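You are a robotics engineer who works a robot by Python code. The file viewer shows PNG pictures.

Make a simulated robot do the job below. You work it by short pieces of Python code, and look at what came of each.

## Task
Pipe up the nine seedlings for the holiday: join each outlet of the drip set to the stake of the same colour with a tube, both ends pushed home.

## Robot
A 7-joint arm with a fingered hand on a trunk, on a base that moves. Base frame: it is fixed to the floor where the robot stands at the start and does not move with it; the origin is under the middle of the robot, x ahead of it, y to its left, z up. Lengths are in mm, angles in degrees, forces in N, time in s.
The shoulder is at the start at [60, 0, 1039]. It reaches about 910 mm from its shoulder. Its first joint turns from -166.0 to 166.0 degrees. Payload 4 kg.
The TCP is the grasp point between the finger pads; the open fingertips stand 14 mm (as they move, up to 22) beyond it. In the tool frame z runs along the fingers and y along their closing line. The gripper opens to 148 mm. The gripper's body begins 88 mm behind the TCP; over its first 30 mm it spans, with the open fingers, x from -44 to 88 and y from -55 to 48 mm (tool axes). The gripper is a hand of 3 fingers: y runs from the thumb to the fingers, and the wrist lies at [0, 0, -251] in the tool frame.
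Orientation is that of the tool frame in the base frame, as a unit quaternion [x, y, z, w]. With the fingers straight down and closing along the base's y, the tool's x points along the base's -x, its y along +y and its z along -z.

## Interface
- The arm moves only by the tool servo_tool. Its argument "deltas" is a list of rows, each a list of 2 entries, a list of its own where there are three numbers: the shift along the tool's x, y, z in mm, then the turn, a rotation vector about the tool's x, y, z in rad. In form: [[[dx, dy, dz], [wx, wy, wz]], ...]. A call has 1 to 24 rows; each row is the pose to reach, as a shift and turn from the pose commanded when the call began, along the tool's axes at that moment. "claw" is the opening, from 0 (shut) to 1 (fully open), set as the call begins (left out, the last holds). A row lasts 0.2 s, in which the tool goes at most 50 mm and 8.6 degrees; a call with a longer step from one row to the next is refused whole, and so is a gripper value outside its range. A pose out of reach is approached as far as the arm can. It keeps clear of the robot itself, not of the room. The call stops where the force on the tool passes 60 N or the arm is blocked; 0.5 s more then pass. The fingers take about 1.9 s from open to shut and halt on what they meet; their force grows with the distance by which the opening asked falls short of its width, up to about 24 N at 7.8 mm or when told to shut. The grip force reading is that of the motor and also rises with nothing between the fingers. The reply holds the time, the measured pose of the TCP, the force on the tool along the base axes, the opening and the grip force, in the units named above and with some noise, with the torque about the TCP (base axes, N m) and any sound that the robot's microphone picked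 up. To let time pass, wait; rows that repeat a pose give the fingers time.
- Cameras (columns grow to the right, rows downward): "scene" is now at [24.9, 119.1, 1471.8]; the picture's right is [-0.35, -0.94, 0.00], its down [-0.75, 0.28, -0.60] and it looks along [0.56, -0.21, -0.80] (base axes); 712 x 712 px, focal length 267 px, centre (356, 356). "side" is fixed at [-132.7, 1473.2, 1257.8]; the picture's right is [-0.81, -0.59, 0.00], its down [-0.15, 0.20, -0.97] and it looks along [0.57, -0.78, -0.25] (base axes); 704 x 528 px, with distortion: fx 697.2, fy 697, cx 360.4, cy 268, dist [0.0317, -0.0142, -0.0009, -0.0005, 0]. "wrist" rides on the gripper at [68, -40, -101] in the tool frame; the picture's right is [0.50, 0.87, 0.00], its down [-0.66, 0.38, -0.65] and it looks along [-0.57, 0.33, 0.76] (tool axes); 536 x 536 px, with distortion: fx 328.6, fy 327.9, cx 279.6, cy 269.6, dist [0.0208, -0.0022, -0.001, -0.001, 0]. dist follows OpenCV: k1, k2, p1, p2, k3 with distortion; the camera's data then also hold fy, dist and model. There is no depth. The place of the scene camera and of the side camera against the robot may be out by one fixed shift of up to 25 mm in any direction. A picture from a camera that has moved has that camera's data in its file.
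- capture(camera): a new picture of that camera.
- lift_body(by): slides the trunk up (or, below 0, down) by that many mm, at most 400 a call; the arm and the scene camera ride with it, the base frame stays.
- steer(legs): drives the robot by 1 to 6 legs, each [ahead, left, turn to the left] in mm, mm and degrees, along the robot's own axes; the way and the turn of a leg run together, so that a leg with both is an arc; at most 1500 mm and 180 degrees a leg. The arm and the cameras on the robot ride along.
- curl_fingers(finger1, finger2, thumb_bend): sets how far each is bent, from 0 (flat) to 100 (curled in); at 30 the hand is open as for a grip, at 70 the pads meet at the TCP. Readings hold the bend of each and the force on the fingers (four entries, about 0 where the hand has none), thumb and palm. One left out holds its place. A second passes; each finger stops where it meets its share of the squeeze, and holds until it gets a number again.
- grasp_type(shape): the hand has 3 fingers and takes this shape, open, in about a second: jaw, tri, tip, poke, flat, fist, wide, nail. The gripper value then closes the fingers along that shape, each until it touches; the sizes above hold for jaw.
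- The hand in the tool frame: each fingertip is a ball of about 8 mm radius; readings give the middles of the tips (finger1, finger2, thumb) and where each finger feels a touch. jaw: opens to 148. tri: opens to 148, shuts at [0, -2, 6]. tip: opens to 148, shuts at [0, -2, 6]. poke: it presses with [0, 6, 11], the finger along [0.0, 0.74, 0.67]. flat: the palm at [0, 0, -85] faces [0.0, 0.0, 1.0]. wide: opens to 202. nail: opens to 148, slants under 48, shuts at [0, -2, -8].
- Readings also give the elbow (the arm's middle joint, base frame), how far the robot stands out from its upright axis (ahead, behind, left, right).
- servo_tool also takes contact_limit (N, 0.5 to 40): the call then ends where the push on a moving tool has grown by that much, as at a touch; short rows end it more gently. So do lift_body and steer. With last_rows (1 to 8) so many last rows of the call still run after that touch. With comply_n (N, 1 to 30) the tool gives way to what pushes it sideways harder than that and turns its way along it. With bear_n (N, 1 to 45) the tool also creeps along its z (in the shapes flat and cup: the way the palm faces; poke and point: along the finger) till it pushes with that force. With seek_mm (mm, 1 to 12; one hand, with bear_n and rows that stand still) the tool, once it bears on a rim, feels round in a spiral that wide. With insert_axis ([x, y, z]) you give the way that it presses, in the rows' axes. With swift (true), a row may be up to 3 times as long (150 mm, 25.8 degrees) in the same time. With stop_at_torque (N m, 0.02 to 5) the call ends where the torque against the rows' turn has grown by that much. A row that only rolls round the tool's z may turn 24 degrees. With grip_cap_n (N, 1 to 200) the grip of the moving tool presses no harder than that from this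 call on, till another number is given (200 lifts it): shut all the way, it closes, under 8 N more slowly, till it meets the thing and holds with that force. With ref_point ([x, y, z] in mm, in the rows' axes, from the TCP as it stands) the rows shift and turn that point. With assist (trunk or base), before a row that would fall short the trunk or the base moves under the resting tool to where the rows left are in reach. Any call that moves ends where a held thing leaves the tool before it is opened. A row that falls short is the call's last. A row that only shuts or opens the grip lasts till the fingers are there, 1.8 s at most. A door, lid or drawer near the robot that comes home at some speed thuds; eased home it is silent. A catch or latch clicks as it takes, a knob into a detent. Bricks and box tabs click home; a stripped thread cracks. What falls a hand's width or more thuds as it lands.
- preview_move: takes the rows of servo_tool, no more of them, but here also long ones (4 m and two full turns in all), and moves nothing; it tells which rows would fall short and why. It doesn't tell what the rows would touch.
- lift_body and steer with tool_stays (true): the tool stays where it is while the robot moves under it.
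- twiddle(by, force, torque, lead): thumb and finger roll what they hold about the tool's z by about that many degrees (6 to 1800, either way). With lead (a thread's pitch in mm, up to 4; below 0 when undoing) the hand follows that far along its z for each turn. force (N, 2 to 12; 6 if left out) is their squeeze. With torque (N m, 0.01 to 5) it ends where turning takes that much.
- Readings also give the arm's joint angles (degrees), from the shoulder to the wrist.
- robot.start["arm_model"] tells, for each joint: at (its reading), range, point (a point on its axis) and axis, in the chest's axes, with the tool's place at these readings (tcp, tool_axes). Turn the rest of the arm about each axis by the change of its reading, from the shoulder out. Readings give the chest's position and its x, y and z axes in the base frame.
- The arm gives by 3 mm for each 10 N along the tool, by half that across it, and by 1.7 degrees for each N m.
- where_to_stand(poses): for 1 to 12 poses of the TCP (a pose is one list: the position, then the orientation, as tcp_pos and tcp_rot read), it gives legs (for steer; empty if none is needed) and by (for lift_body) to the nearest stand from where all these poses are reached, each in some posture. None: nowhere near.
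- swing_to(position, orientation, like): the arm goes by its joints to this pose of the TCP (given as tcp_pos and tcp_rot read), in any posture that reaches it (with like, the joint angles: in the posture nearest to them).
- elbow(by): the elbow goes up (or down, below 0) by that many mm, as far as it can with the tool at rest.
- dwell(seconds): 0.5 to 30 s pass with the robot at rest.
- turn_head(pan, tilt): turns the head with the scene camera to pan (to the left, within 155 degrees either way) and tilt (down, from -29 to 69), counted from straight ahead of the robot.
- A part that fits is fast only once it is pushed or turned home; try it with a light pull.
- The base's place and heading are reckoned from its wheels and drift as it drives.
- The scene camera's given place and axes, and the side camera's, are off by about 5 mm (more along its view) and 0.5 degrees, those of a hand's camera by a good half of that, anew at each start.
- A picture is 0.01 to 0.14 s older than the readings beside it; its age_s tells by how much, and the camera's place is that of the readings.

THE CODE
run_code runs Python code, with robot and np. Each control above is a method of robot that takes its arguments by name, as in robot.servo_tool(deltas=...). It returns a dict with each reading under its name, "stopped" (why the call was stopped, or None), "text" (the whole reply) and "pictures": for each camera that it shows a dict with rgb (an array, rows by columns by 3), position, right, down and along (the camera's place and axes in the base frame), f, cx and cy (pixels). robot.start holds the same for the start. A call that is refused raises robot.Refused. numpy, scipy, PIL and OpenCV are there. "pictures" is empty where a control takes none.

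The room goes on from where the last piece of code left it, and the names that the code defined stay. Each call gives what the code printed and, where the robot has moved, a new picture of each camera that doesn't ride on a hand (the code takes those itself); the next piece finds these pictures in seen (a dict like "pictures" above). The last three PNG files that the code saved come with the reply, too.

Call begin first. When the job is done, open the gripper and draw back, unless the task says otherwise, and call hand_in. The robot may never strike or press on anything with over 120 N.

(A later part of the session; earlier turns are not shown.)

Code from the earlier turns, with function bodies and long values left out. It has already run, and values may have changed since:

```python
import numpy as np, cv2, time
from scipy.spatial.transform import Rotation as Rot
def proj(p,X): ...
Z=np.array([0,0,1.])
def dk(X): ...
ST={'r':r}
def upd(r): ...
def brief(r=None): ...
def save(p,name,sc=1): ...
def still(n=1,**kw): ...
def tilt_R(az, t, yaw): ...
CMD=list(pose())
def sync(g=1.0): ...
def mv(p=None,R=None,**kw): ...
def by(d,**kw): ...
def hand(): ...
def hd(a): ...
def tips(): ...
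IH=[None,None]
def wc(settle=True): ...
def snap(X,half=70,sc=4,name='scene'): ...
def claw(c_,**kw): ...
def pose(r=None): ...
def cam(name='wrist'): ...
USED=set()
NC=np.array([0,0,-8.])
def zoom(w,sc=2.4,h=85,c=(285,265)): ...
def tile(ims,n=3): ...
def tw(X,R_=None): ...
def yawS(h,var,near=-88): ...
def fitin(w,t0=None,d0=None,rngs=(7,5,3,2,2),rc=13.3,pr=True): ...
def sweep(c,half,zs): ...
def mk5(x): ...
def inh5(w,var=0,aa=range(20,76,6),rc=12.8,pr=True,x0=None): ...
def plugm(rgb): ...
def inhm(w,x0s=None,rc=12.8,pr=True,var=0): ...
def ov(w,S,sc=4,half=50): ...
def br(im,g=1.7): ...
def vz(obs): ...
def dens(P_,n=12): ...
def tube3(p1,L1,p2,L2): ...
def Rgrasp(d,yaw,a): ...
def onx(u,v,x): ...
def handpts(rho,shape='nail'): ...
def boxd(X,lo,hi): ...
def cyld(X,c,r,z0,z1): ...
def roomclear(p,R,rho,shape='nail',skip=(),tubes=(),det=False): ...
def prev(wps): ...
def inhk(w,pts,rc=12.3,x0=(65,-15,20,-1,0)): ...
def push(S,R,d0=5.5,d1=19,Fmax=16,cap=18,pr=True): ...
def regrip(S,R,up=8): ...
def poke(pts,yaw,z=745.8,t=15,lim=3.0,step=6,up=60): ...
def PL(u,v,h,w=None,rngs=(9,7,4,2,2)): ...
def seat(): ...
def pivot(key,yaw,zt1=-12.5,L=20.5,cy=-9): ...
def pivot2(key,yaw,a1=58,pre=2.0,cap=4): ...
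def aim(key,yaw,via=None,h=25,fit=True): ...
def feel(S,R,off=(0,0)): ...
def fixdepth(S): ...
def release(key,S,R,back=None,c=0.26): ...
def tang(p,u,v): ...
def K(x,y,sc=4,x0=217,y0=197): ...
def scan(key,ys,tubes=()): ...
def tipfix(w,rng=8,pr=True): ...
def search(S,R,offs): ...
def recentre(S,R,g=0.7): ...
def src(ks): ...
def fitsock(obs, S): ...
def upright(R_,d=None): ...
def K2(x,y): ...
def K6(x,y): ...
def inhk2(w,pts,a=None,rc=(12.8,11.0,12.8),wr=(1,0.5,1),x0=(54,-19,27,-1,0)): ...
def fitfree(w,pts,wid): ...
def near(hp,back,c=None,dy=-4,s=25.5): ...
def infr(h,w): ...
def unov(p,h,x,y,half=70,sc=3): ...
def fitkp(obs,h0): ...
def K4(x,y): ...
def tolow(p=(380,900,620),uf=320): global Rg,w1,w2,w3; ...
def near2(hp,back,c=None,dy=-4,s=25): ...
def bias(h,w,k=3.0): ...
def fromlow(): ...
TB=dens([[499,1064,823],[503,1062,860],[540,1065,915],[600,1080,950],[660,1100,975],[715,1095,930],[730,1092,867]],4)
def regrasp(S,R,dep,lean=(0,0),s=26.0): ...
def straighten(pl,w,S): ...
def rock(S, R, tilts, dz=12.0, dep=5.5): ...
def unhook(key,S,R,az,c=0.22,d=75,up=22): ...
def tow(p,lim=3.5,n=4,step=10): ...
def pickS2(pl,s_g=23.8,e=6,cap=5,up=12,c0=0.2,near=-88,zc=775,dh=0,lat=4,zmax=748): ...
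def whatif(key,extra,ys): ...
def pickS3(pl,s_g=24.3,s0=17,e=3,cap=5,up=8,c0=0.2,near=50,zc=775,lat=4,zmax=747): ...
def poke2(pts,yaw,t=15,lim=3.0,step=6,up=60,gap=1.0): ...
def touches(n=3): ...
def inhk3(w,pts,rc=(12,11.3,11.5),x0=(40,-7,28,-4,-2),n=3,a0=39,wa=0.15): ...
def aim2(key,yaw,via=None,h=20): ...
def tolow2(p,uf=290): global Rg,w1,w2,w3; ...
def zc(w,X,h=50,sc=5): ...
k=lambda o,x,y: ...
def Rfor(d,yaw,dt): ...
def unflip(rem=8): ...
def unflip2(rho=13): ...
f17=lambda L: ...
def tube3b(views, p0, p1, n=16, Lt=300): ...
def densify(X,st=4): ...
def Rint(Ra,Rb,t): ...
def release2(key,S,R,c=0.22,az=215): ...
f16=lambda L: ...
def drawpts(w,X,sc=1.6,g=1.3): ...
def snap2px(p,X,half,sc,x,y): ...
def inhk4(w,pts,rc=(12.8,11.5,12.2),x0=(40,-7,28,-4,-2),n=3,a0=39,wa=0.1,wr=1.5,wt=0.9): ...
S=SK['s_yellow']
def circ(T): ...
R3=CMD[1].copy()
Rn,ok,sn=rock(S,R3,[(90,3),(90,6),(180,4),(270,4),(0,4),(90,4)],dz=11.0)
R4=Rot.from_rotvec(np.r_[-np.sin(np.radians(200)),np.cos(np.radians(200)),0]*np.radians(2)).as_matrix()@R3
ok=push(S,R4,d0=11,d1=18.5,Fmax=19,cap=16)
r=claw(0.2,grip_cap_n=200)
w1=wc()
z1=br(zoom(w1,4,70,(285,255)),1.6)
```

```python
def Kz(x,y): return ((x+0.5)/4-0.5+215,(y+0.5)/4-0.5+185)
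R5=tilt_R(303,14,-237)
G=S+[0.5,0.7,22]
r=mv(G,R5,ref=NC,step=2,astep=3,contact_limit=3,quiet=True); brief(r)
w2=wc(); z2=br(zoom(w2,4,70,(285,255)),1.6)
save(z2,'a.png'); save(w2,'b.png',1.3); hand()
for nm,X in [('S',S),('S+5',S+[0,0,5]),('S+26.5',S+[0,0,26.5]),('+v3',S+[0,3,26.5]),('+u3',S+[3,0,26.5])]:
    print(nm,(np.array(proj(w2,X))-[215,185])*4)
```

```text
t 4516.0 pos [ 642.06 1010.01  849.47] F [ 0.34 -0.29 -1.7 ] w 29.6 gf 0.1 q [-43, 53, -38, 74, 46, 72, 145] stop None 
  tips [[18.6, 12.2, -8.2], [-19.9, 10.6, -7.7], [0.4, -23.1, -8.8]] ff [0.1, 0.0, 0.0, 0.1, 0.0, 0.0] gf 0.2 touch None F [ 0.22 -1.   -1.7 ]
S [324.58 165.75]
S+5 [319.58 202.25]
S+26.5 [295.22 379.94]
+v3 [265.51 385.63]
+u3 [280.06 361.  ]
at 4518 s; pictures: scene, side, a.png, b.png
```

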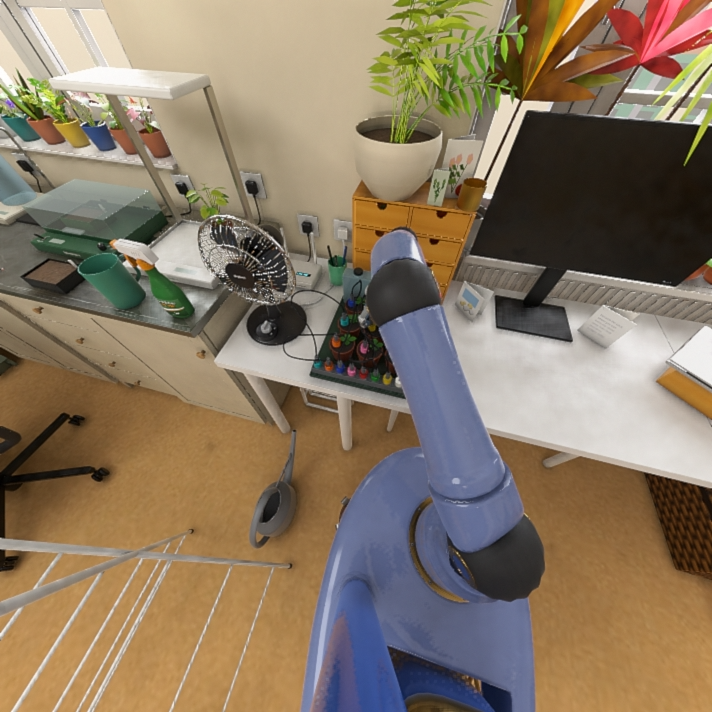

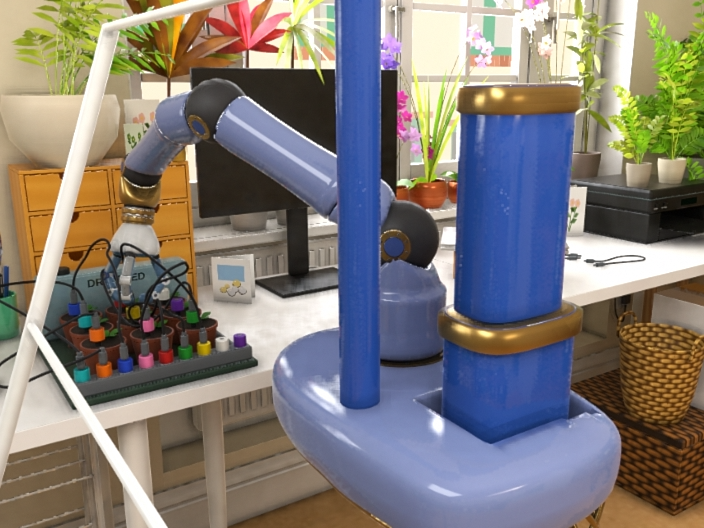

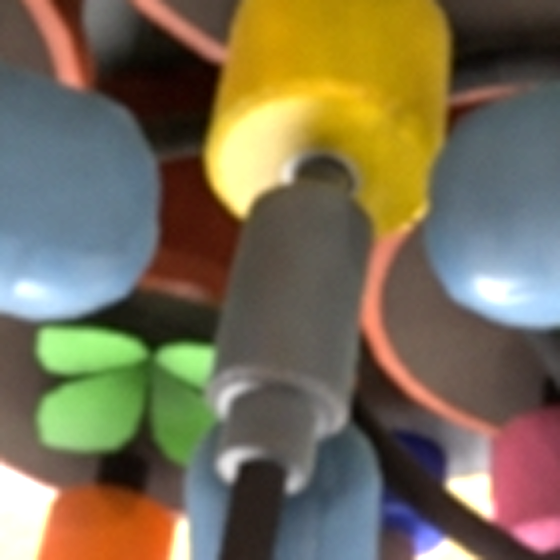

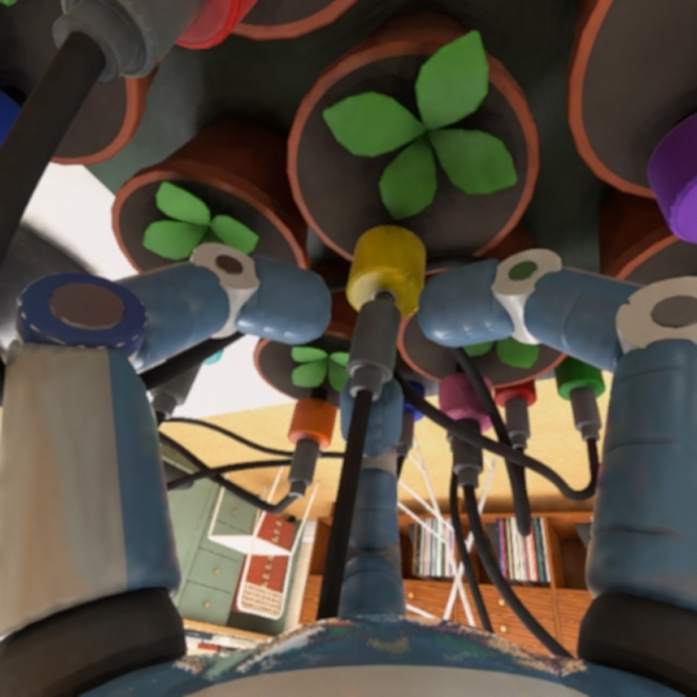

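```python
R5=tilt_R(303,8,-237)
cc=np.array([0.5,1.2,-7.8])
G=S+[0.2,0.6,27-4.5]
mv(G,R5,ref=cc,step=2,astep=3,hold=1,quiet=True); w=wc(); z0=br(zoom(w,3,70,(285,255)),1.6); print(tw(cc)-S)
still(7,claw=0,grip_cap_n=5); still(3,claw=0,grip_cap_n=12); hand(); w=wc()
c_,r_=circ(tips()); print(c_,r_,tw(c_)-S)
z1=br(zoom(w,3,70,(285,255)),1.6); save(tile([z0,z1],2),'a.png')
for i in range(3): r=upd(robot.dwell(seconds=0.5)); print(dk(r['contact_force']), r.get('contact_torque'), r['touch'])
```

```text
[-0.39  1.56 21.02]
  tips [[10.3, 5.5, -7.5], [-11.3, 7.2, -8.9], [-0.3, -11.6, -7.4]] ff [9.5, 10.3, 0.1, 0.1, 9.7, 0.1] gf 11.9 touch [[4.7, 4.3, -2.4], [-7.3, 2.8, -8.6], [0.6, -7.4, -8.9]] F [ 0.55 -2.49  0.1 ]
[-0.95  0.64 -7.93] 12.25525319405519 [-1.51  1.63 23.16]
[ 0.02 -2.28  1.2 ] None [[4.7, 3.6, -1.8], [-6.6, 2.1, -8.9], [0.9, -6.4, -8.4]]
[ 0.84 -2.91  0.  ] None [[5.3, 4.1, -2.6], [-7.0, 3.0, -8.3], [0.0, -6.6, -9.0]]
[-0.24 -2.18 -1.1 ] None [[5.1, 3.1, -2.5], [-6.8, 2.9, -9.7], [-0.2, -6.0, -8.9]]
at 4530 s; pictures: scene, side, a.png
```

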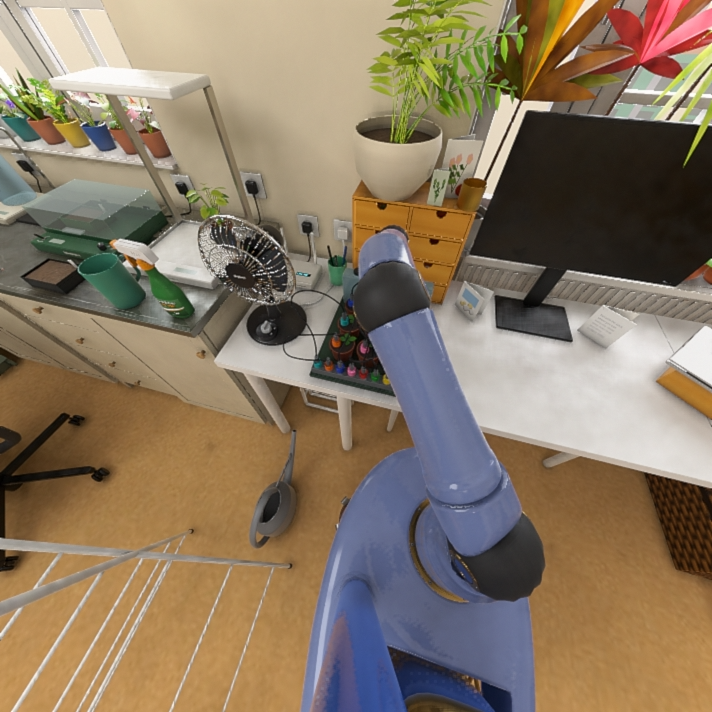

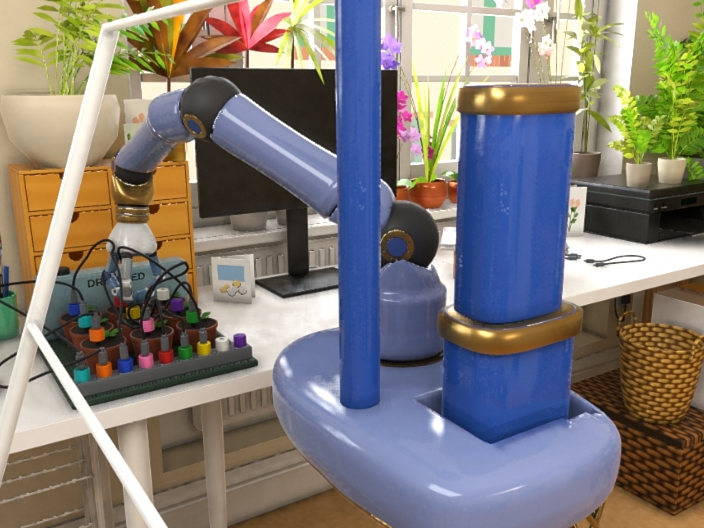

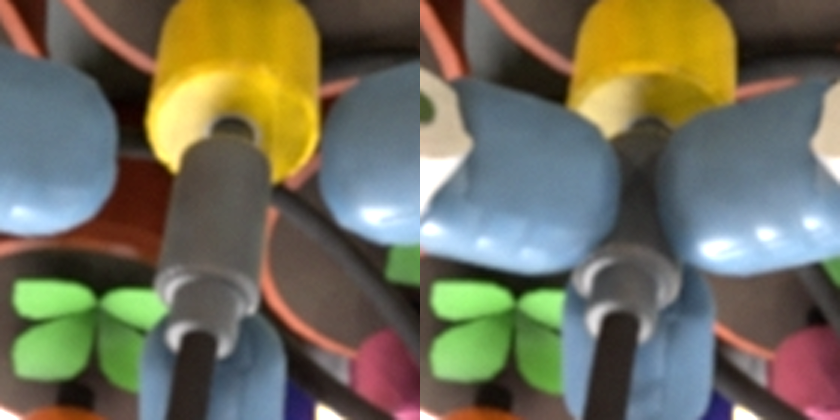

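```python
by([1.0,-2.2,0],step=1,hold=2,quiet=True)
def Fm(n=2):
    return np.mean([dk(upd(robot.dwell(seconds=0.5))['contact_force']) for i in range(n)],0)
print(Fm(), tw(c_)-S)
R5=CMD[1].copy(); IH[0]=R5.T@(S+[0,0,-4.3]-CMD[0]); IH[1]=R5.T@-Z
ims=[br(zoom(wc(),3,70,(285,255)),1.6)]
ok=push(S,R5,d0=5.5,d1=17,Fmax=17,cap=15)
ims.append(br(zoom(wc(),3,70,(285,255)),1.6)); save(tile(ims,2),'a.png'); print(tw(c_)-S)
```

```text
[-0.9  -0.18  0.7 ] [-0.97 -0.33 21.46]
['heard: snap']
snap [(5.5, -4.3, 3.1), (7.0, -4.6, 5.7), (8.5, -5.4, 6.6), (10.0, -5.9, 9.1), (11.5, -8.2, 10.0), (13.0, -7.1, 13.0), (14.5, -9.4, 10.1), (16.0, -11.6, 9.0)] F [-1.57 -0.91  9.  ]
  tips [[8.7, 6.0, -8.7], [-11.3, 7.2, -8.9], [0.2, -10.7, -8.8]] ff [14.4, 17.4, 0.0, 0.0, 15.6, 0.0] gf 14.6 touch [[3.7, 4.2, -2.9], [-8.4, 4.1, -6.9], [-1.4, -5.8, -7.3]] F [-1.57 -0.91  9.  ]
[-0.37  0.71 14.76]
at 4538 s; pictures: scene, side, a.png
```

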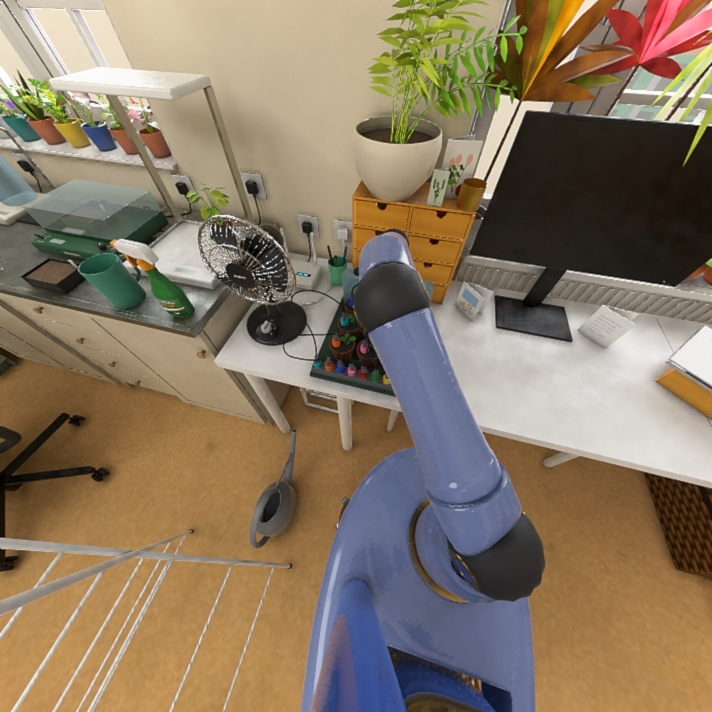

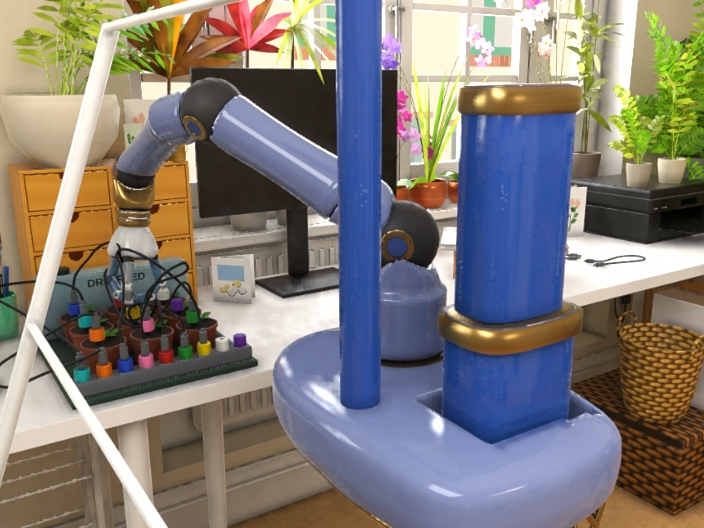

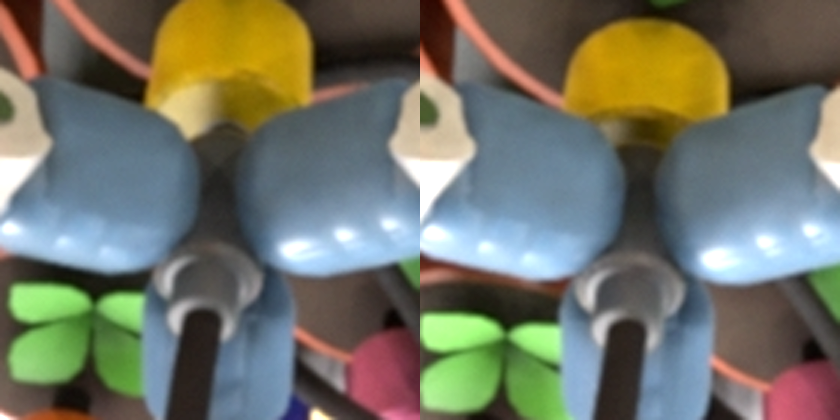

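```python
mv(S+[0,0,-12],R5,ref=IH[0],step=2,hold=1,quiet=True)
claw(0.22,grip_cap_n=200); sync(); USED.add('s_yellow')
w=wc(); save(w,'b.png',1.3)
a1=snap(S+[-30,0,50],130,4,'side'); save(br(a1,1.3),'a.png'); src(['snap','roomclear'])
```

```text
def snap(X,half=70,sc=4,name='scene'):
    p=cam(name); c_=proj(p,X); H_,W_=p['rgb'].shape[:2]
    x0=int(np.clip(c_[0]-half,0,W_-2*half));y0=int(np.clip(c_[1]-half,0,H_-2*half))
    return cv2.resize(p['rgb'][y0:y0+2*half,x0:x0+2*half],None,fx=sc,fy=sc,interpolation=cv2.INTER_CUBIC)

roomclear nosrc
at 4541 s; pictures: scene, side, b.png, a.png
```

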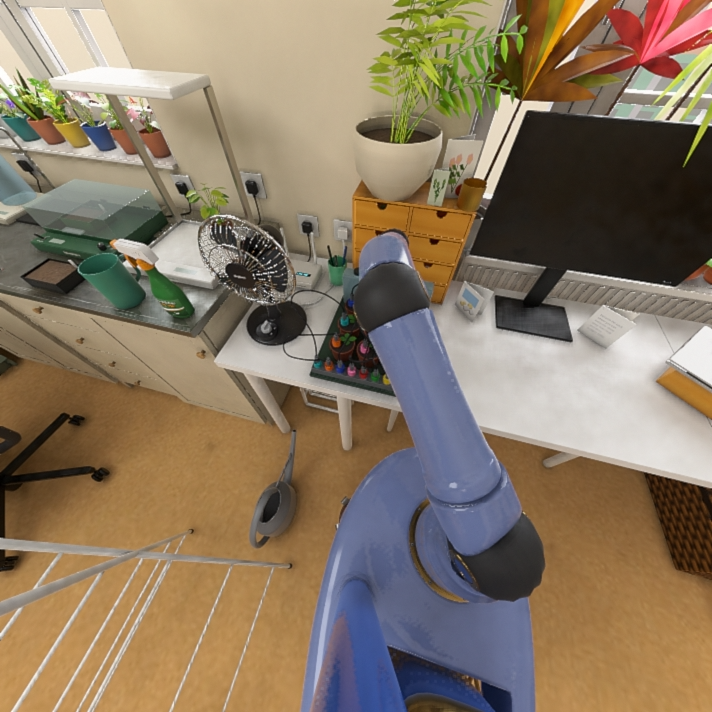

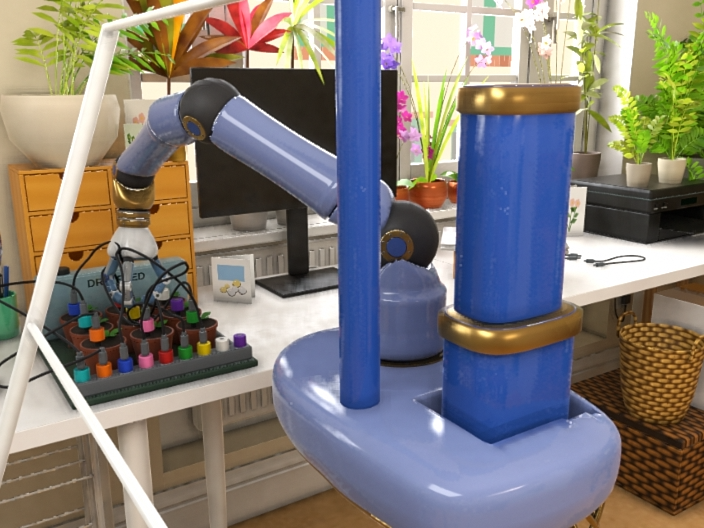

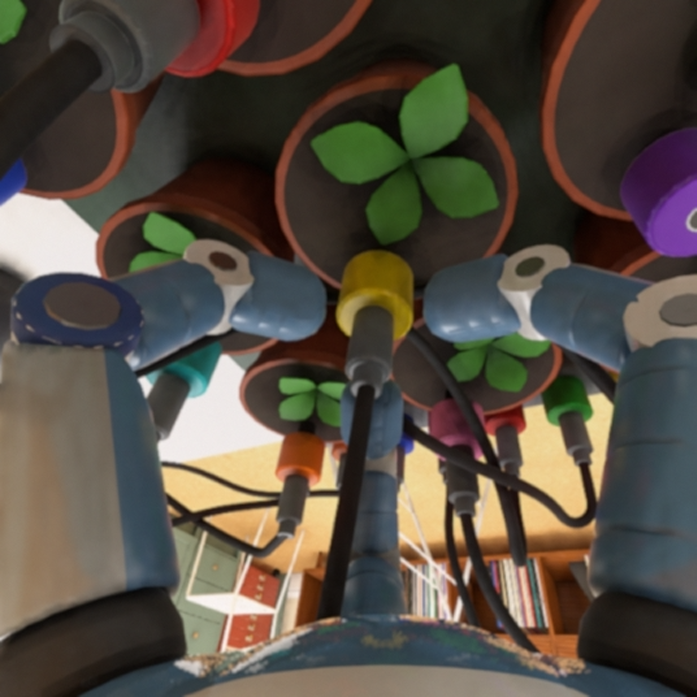

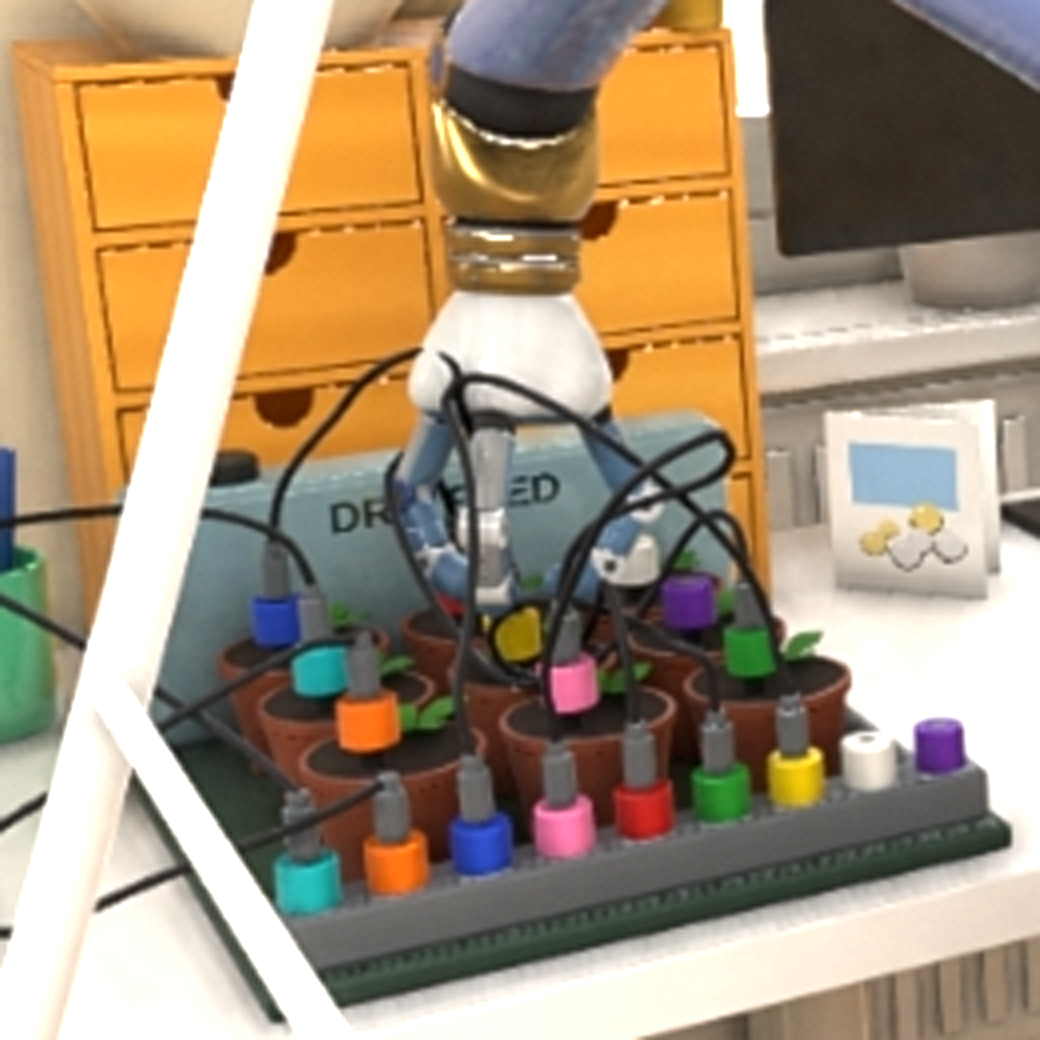

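```python
r=by([0,0,24],step=5,contact_limit=3,quiet=True); brief(r)
r=by(60*hd(278)+[0,0,8],step=5,contact_limit=3,quiet=True); brief(r)
w=wc(); save(w,'b.png',1.3)
a1=snap(S+[-30,0,50],130,4,'side'); save(br(a1,1.3),'a.png')
```

```text
t 4542.5 pos [ 645.72 1006.16  859.67] F [-0.94 -0.09 -1.9 ] w 33.0 gf 0.1 q [-47, 52, -40, 74, 41, 70, 148] stop stopped in row 5: the force on the tool changed by as much as was asked; the commanded pose now lies on the row's line, as far along as the tool got 
t 4542.5 pos [ 645.72 1006.16  859.67] F [-0.94 -0.09 -1.9 ] w 33.0 gf 0.1 q [-47, 52, -40, 74, 41, 70, 148] stop stopped in row 5: the force on the tool changed by as much as was asked; the commanded pose now lies on the row's line, as far along as the tool got 
t 4544.0 pos [647.48 993.72 858.17] F [-0.35  1.05 -2.5 ] w 33.0 gf 0.1 q [-47, 52, -41, 75, 41, 69, 147] stop stopped in row 5: the force on the tool changed by as much as was asked; the commanded pose now lies on the row's line, as far along as the tool got 
t 4544.0 pos [647.48 993.72 858.17] F [-0.35  1.05 -2.5 ] w 33.0 gf 0.1 q [-47, 52, -41, 75, 41, 69, 147] stop stopped in row 5: the force on the tool changed by as much as was asked; the commanded pose now lies on the row's line, as far along as the tool got
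at 4544 s; pictures: scene, side, b.png, a.png
```

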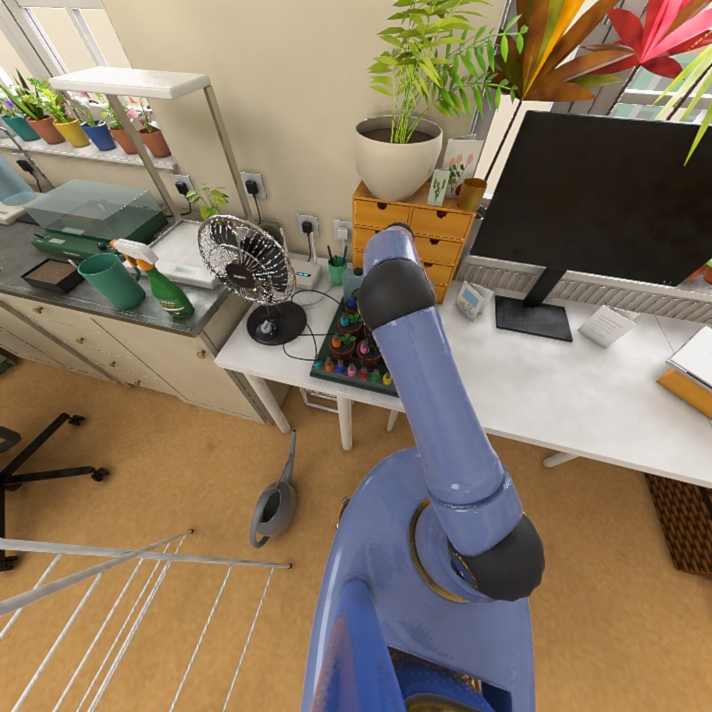

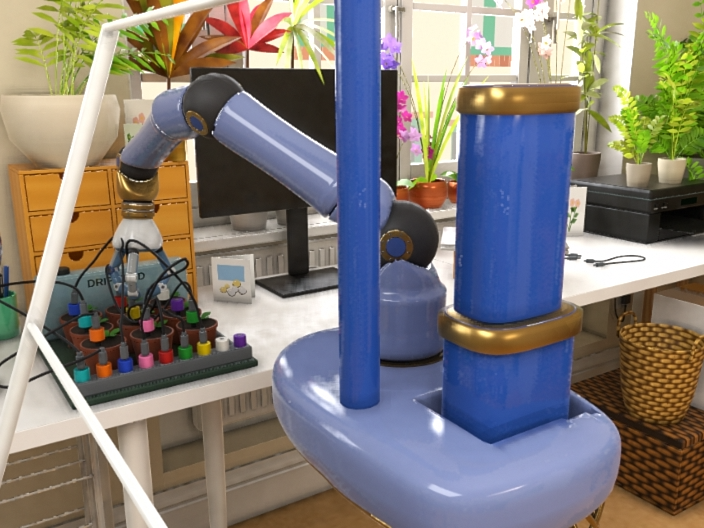

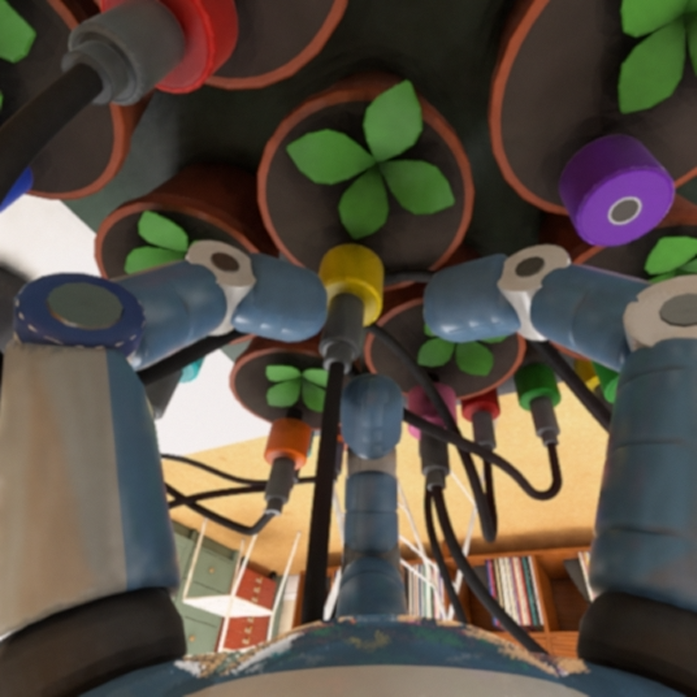

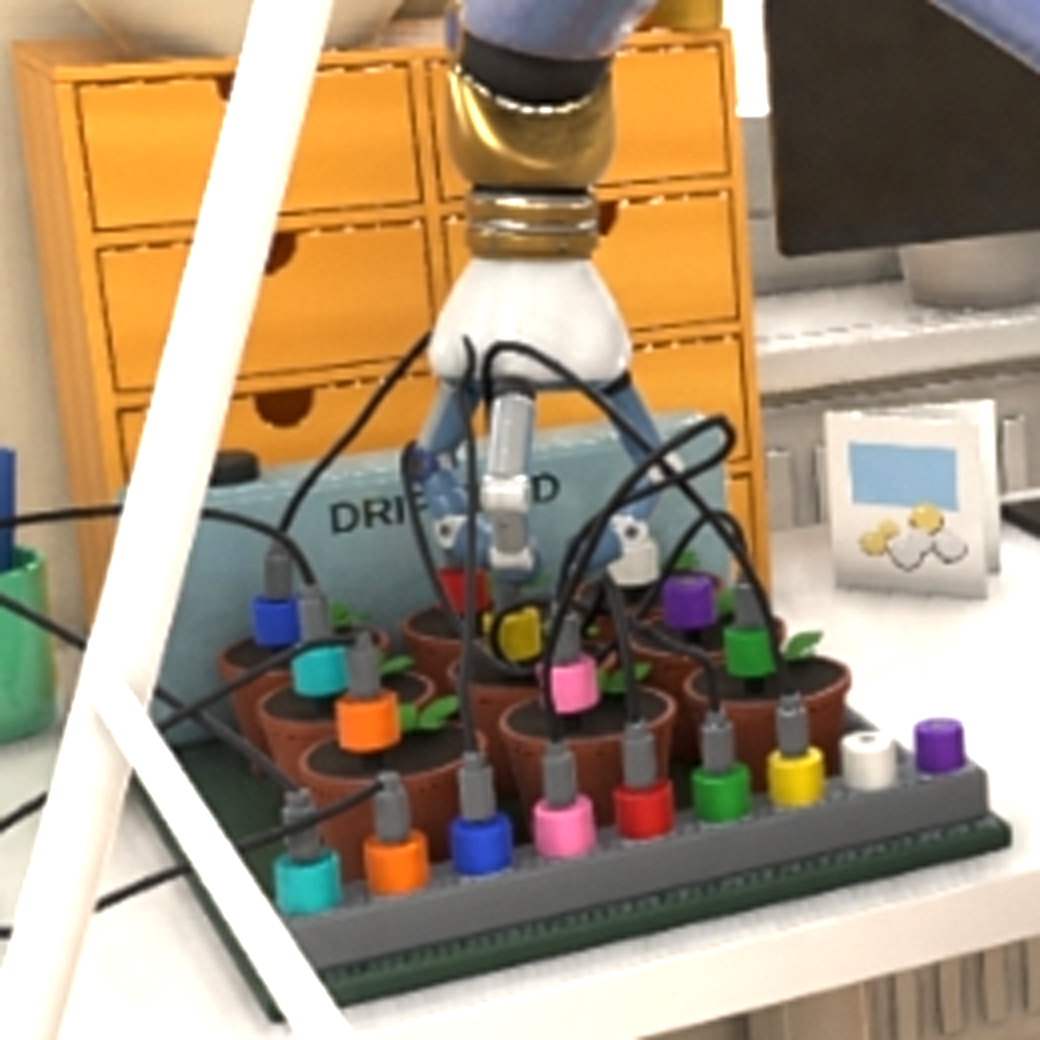

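```python
print(Fm(3)); hand(); print(TB.round(0) if hasattr(TB,'round') else TB)
p=cam('side')
im=snap(S+[0,0,95],60,8,'side'); c0=np.array(proj(p,S+[0,0,95])); x0,y0=int(c0[0]-60),int(c0[1]-60)
im=br(im,1.3).copy()
for X in densify(np.array(TB)):
    x,y=(np.array(proj(p,X))-[x0,y0]+0.5)*8; cv2.circle(im,(int(x),int(y)),2,(0,0,255),-1)
for X,c in [((0,-45,-90),(255,0,0)),((-39,22,-90),(0,255,0)),((39,22,-90),(255,0,255))]:
    x,y=(np.array(proj(p,tw(X)))-[x0,y0]+0.5)*8; cv2.circle(im,(int(x),int(y)),5,c,-1); print(tw(X))
save(im,'a.png')
```

```text
[-0.29  1.48 -2.8 ]
  tips [[21.2, 11.8, -8.3], [-21.3, 12.0, -7.7], [-0.7, -24.8, -7.2]] ff [0.1, 0.1, 0.0, 0.0, 0.0, 0.0] gf 0.0 touch None F [-1.57  1.82 -3.1 ]
[[ 499. 1064.  823.]
 [ 500. 1064.  832.]
 [ 501. 1063.  842.]
 [ 502. 1062.  851.]
 [ 503. 1062.  860.]
 [ 512. 1063.  874.]
 [ 522. 1064.  888.]
 [ 531. 1064.  901.]
 [ 540. 1065.  915.]
 [ 555. 1069.  924.]
 [ 570. 1072.  932.]
 [ 585. 1076.  941.]
 [ 600. 1080.  950.]
 [ 615. 1085.  956.]
 [ 630. 1090.  962.]
 [ 645. 1095.  969.]
 [ 660. 1100.  975.]
 [ 674. 1099.  964.]
 [ 688. 1098.  952.]
 [ 701. 1096.  941.]
 [ 715. 1095.  930.]
 [ 719. 1094.  914.]
 [ 722. 1094.  898.]
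 [ 726. 1093.  883.]
 [ 730. 1092.  867.]]
[ 690.01 1009.62  948.39]
[ 612.79 1005.41  953.77]
[655.02 940.6  943.69]
at 4546 s; pictures: scene, side, a.png
```

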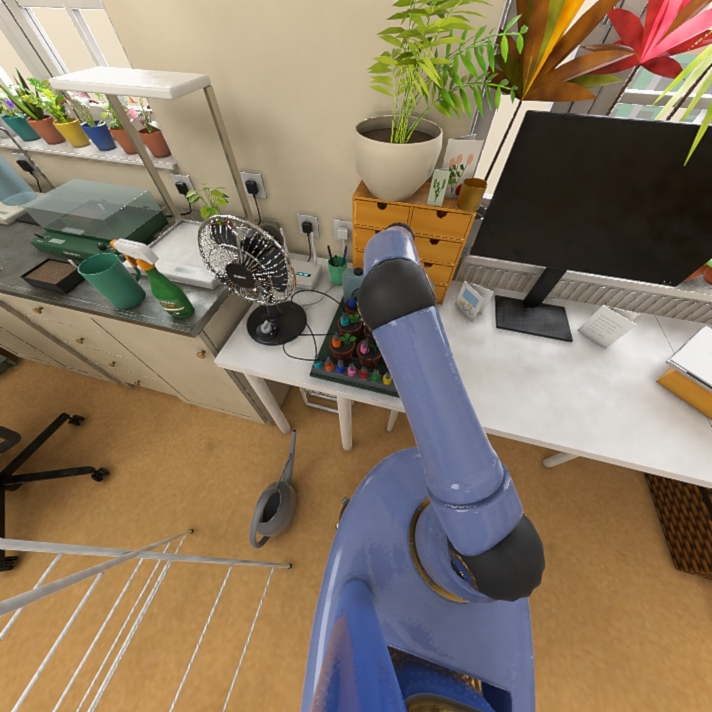

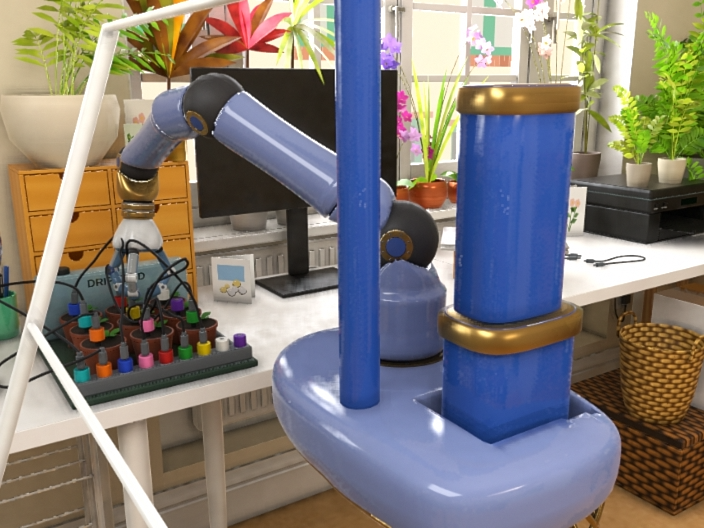

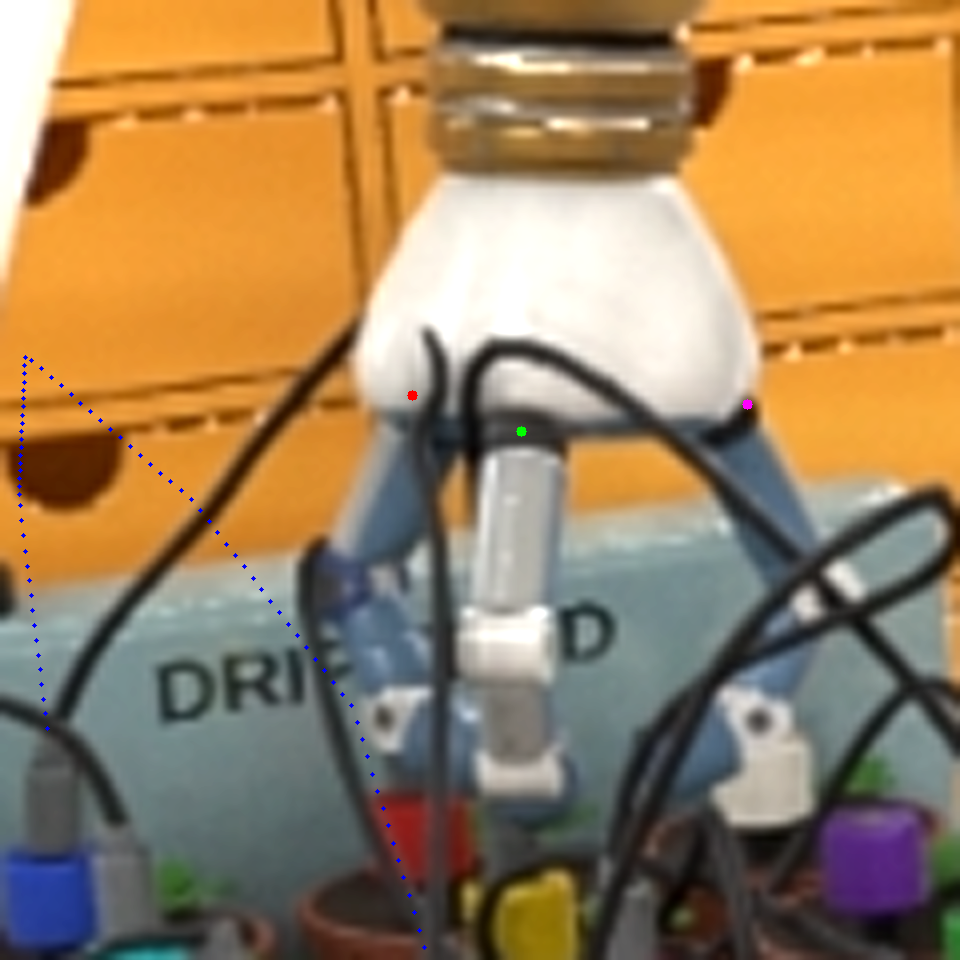

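```python
def sidez(X=None,h=60,sc=8,g=1.3):
    X=S+[0,0,95] if X is None else X
    return br(snap(X,h,sc,'side'),g)
r=mv(np.array([645.7,1006,857]),step=4,quiet=True); print(Fm(1)); i1=sidez(sc=5)
r=mv(np.array([645.7,1006,842.5]),step=4,contact_limit=5,quiet=True); print(Fm(2)); i2=sidez(sc=5); print(pose()[0])
save(tile([i1,i2],2),'a.png')
```

```text
[ 0.04 -1.84 -2.6 ]
[-0.44 -0.74  0.05]
[ 644.79 1006.29  844.47]
at 4550 s; pictures: scene, side, a.png
```

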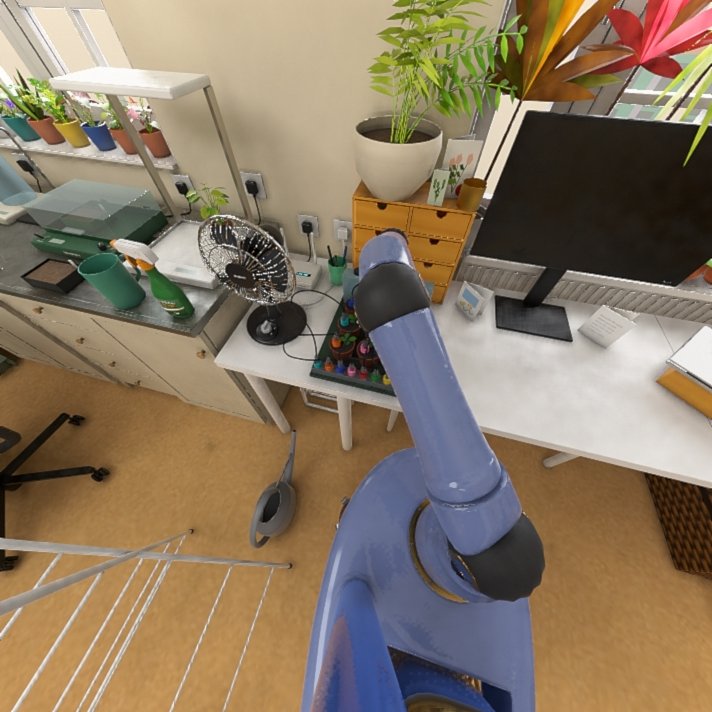

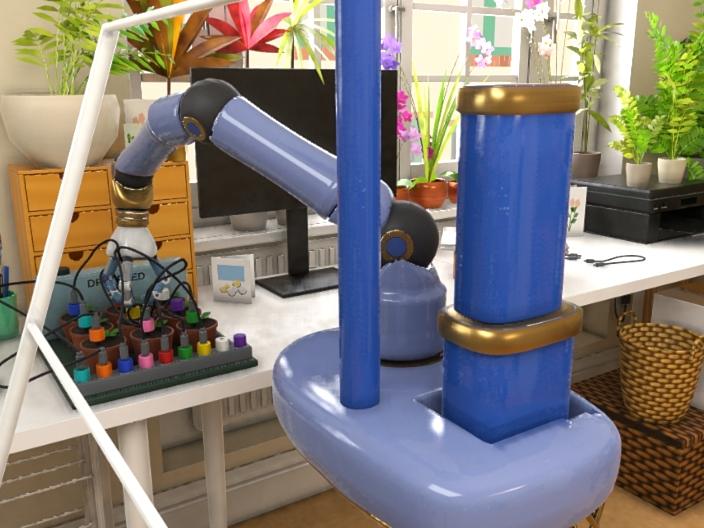

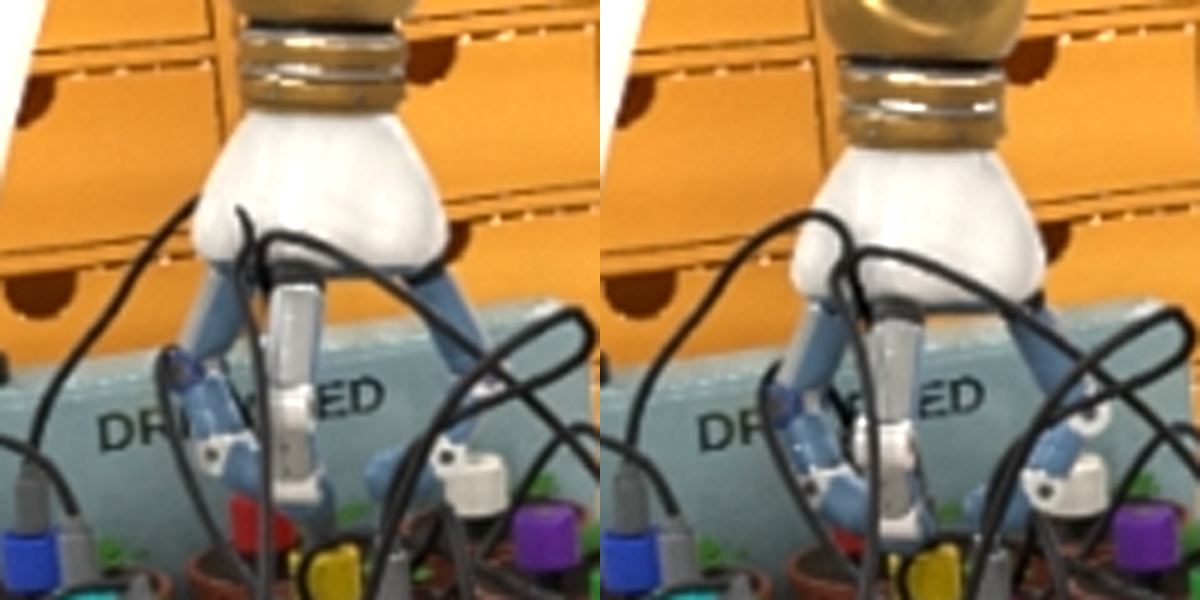

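```python
R6=tilt_R(285,17,-237)
p0=tw(NC)
r=mv(p0+14*hd(276)+[0,0,1.5],R6,ref=NC,step=3,astep=2,contact_limit=3,quiet=True); print(Fm(1),pose()[0]); i1=sidez(sc=5)
if not r['stopped']:
    r=by(18*hd(276)+[0,0,3],step=3,contact_limit=3,quiet=True); print(Fm(1),pose()[0])
i2=sidez(sc=5)
save(tile([i1,i2],2),'a.png'); save(wc(),'b.png',1.3)
```

```text
t 4551.9 pos [646.29 997.67 846.17] F [ 0.66  0.73 -1.7 ] w 32.4 gf 0.0 q [-42, 50, -35, 80, 48, 66, 140] stop stopped in row 6: the force on the tool changed by as much as was asked; the commanded pose now lies on the row's line, as far along as the tool got 
[ 0.35  0.7  -1.7 ] [646.29 997.67 846.17]
at 4553 s; pictures: scene, side, a.png, b.png
```

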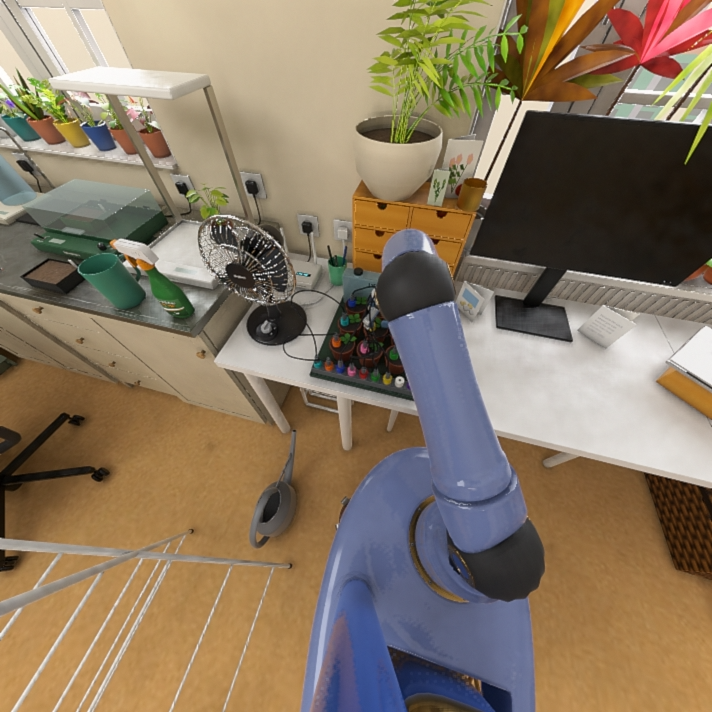

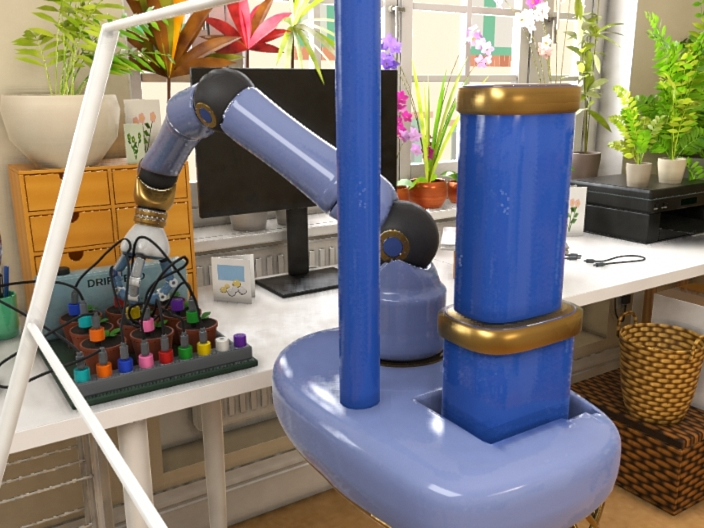

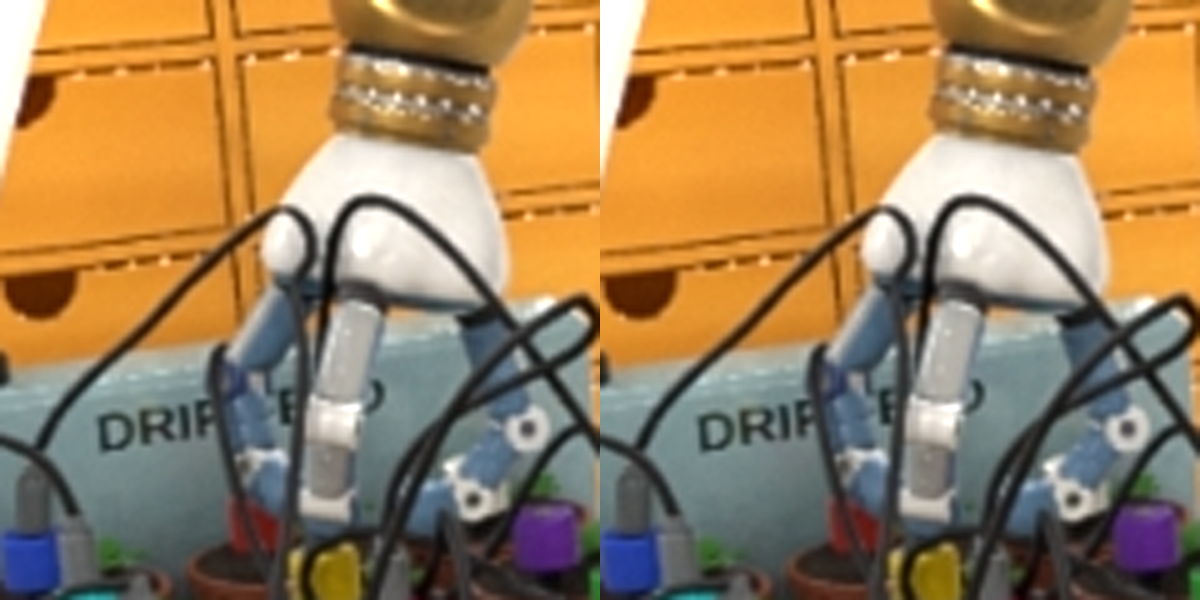

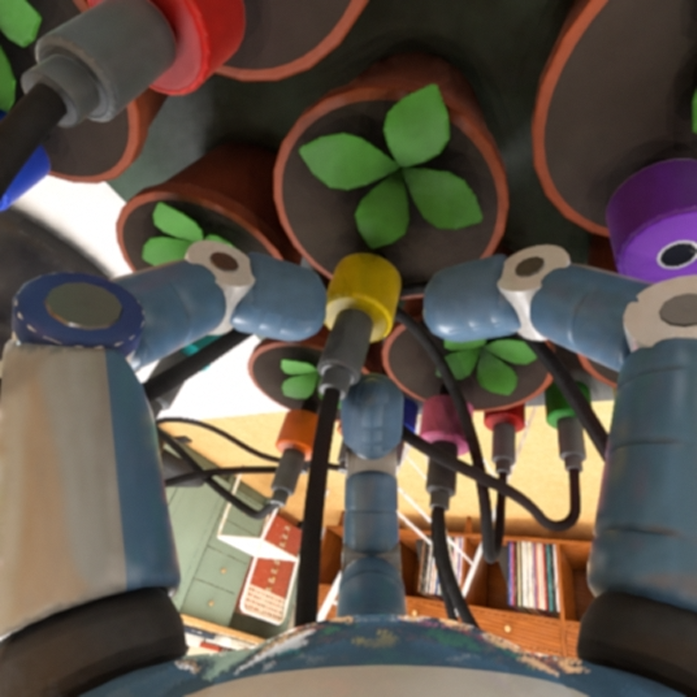

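```python
print('here',Fm(5))
ims=[]
r=by(8*hd(276)+[0,0,0.5],step=2,quiet=True); print(Fm(5),pose()[0]); ims.append(sidez(sc=5)); hand()
r=by([-0,0,0.01],step=2,quiet=True)
sc_=snap(S+[0,30,95],45,7,'scene'); ims.append(cv2.resize(br(sc_,1.4),(600,600)))
save(tile(ims,2),'a.png')
```

```text
here [-0.17  0.82 -1.48]
[ 0.73  2.57 -3.58] [646.87 991.15 846.67]
  tips [[21.2, 11.8, -8.3], [-21.3, 12.0, -7.7], [-0.7, -24.8, -7.2]] ff [0.0, 0.1, 0.0, 0.1, 0.0, 0.1] gf 0.1 touch None F [ 0.35  2.67 -3.9 ]
at 4560 s; pictures: scene, side, a.png
```

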